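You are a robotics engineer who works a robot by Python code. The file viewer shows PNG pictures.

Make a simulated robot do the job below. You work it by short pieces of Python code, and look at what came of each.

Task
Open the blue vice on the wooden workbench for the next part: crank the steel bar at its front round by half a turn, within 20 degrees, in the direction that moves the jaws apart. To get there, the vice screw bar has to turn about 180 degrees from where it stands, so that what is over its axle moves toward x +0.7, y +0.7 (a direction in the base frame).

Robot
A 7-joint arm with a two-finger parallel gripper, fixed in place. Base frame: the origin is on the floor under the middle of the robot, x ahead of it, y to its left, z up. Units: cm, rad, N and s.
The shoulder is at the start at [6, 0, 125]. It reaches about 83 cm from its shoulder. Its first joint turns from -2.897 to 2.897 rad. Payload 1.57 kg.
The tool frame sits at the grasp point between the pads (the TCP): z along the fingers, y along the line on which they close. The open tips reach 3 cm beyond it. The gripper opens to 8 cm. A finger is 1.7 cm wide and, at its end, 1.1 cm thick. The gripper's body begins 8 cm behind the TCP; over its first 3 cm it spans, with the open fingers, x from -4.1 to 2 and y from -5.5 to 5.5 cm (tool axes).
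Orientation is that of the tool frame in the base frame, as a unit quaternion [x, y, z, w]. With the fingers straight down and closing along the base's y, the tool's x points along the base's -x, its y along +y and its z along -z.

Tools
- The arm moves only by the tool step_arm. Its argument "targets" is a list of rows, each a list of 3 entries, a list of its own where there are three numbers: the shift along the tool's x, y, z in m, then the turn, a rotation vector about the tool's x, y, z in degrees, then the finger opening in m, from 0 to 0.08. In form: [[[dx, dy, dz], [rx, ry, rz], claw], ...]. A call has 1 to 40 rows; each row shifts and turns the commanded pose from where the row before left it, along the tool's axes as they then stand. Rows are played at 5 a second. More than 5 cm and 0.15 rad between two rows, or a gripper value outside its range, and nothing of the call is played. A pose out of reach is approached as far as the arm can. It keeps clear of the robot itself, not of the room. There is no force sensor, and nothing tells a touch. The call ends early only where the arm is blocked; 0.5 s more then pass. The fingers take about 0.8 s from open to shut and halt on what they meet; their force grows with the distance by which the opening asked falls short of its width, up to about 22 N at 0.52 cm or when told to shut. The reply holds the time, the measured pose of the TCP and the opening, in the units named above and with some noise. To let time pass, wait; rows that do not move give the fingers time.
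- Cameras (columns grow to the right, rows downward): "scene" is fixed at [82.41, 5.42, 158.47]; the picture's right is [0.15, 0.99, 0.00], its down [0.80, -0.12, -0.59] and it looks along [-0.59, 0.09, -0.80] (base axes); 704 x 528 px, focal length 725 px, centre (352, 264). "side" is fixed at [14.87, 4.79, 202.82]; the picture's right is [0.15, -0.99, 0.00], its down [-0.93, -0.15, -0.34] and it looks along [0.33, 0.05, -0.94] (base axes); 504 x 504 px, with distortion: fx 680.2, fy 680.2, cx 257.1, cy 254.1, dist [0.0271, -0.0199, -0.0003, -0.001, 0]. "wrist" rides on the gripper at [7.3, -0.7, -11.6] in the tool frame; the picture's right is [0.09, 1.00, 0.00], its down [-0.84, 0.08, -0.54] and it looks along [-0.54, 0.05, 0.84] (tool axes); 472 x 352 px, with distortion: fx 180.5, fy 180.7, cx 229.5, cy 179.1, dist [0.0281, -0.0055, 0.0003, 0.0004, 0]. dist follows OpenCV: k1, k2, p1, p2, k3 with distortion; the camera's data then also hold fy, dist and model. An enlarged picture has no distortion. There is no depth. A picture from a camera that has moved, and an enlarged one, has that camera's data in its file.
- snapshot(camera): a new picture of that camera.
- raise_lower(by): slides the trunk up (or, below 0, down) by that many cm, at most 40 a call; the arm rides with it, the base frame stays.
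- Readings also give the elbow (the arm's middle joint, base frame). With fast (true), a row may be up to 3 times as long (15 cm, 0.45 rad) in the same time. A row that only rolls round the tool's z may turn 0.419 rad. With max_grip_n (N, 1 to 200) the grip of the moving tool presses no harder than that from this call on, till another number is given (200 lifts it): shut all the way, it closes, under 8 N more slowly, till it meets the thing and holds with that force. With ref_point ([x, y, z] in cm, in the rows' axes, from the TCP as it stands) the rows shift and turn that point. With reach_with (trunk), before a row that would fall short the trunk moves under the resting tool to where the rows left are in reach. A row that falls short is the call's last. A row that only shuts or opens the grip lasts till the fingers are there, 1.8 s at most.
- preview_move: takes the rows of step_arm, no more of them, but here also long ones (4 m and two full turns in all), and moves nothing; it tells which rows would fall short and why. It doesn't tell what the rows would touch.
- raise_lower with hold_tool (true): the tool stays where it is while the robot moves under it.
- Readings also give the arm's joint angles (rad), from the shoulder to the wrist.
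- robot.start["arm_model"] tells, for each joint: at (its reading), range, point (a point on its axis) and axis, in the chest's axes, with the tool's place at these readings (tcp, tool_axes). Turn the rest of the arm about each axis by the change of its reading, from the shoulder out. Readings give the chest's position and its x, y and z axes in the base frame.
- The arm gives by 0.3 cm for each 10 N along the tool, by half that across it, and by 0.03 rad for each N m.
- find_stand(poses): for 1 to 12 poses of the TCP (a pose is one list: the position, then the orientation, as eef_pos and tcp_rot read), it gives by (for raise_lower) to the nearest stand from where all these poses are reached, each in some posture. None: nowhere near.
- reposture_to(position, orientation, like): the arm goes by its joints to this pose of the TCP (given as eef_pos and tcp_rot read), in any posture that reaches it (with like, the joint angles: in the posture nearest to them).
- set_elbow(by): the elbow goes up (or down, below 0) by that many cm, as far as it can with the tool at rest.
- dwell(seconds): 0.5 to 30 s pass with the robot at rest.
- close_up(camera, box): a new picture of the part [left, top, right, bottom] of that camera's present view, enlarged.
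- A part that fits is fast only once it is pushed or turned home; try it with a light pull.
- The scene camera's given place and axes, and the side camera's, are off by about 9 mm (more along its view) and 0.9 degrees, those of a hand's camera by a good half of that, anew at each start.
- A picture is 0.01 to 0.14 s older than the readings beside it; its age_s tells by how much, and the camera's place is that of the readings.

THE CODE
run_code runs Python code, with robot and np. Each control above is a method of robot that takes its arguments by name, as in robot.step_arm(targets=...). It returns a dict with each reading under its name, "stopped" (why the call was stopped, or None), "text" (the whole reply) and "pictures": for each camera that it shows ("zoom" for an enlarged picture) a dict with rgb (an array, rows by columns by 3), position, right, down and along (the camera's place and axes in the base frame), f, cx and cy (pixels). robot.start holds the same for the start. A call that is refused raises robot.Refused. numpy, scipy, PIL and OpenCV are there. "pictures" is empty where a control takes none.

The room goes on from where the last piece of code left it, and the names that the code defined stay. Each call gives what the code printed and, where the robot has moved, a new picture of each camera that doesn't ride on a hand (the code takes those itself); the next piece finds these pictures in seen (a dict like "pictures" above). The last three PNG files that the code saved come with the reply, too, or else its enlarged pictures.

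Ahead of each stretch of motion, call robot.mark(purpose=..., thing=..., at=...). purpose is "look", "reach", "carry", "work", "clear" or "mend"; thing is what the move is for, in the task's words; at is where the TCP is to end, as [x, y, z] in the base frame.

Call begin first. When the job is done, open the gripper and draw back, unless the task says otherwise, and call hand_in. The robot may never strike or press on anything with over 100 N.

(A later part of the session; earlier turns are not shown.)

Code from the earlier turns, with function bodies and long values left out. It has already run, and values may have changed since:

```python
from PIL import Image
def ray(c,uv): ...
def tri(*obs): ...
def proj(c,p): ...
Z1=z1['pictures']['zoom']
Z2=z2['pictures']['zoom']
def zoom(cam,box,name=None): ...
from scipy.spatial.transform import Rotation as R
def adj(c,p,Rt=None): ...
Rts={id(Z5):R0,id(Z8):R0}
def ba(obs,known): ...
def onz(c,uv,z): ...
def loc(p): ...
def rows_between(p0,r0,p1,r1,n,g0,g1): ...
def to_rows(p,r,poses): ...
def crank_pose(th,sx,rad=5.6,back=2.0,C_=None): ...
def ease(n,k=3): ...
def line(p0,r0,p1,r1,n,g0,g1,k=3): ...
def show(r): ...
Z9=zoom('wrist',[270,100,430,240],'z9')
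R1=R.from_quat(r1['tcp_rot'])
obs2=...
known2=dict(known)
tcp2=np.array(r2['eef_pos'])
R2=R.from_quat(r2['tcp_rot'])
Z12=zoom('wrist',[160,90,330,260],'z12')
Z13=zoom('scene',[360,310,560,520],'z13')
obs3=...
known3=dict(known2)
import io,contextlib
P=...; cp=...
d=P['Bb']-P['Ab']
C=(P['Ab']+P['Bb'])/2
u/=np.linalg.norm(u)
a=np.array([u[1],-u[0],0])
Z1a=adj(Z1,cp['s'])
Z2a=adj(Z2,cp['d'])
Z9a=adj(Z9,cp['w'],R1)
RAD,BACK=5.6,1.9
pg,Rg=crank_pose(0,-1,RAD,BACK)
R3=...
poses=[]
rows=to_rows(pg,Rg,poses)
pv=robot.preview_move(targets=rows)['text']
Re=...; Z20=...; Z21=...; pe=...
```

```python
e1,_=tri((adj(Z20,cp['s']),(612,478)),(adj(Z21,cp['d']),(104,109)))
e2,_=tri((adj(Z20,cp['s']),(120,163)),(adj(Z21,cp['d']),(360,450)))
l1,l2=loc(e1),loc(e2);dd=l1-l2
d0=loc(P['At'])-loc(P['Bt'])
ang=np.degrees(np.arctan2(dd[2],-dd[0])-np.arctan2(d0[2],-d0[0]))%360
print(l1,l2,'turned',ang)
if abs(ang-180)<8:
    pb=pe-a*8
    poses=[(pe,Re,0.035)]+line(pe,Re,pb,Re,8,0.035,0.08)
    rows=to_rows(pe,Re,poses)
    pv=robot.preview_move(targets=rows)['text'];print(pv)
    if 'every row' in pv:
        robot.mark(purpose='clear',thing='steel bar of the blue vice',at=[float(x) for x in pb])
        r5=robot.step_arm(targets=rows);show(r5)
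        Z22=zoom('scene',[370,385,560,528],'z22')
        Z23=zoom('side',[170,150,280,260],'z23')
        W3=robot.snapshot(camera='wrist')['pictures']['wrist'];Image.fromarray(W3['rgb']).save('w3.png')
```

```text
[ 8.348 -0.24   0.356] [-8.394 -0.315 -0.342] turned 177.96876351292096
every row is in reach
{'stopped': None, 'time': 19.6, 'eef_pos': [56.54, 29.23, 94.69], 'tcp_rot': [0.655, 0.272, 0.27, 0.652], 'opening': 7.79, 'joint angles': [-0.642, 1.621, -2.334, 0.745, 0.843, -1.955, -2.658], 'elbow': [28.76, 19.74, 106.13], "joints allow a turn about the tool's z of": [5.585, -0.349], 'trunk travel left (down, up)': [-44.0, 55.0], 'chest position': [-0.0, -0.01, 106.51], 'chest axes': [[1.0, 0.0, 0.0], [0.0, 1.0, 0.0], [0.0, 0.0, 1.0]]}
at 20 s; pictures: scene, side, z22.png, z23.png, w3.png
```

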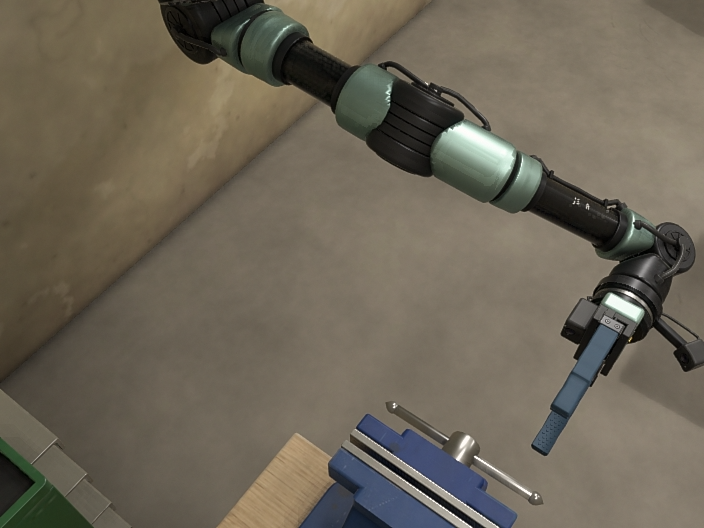

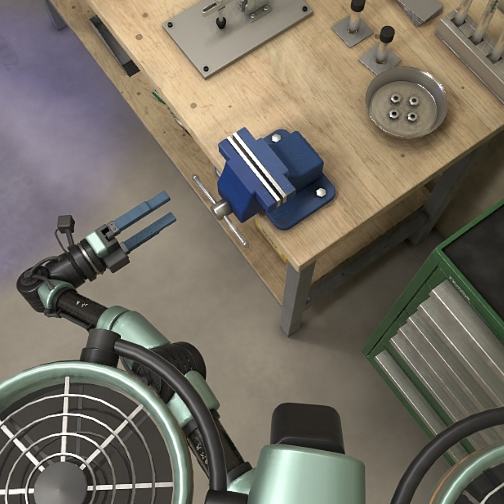

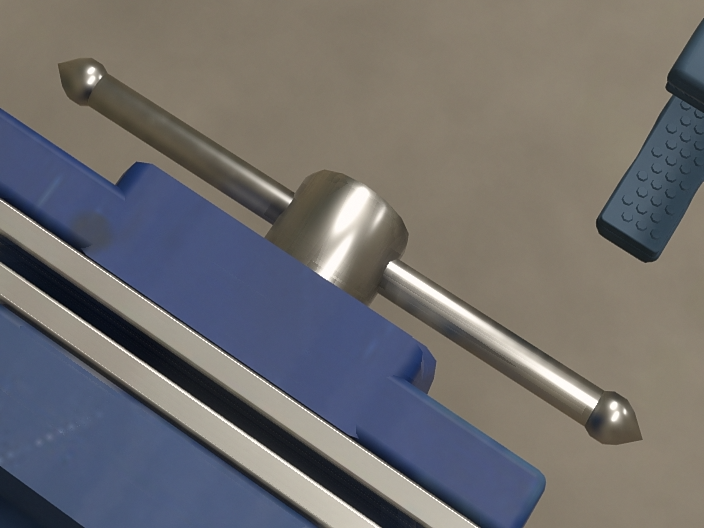

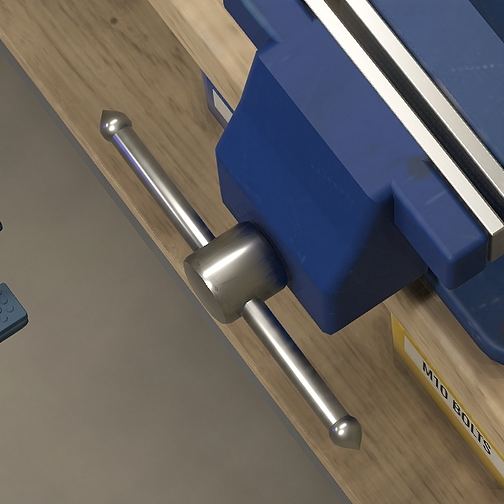

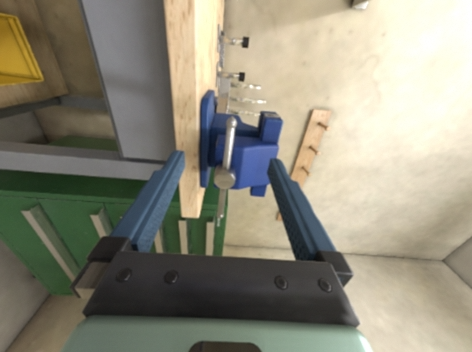

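Request:
hand_in()

```text
Handed in.
```

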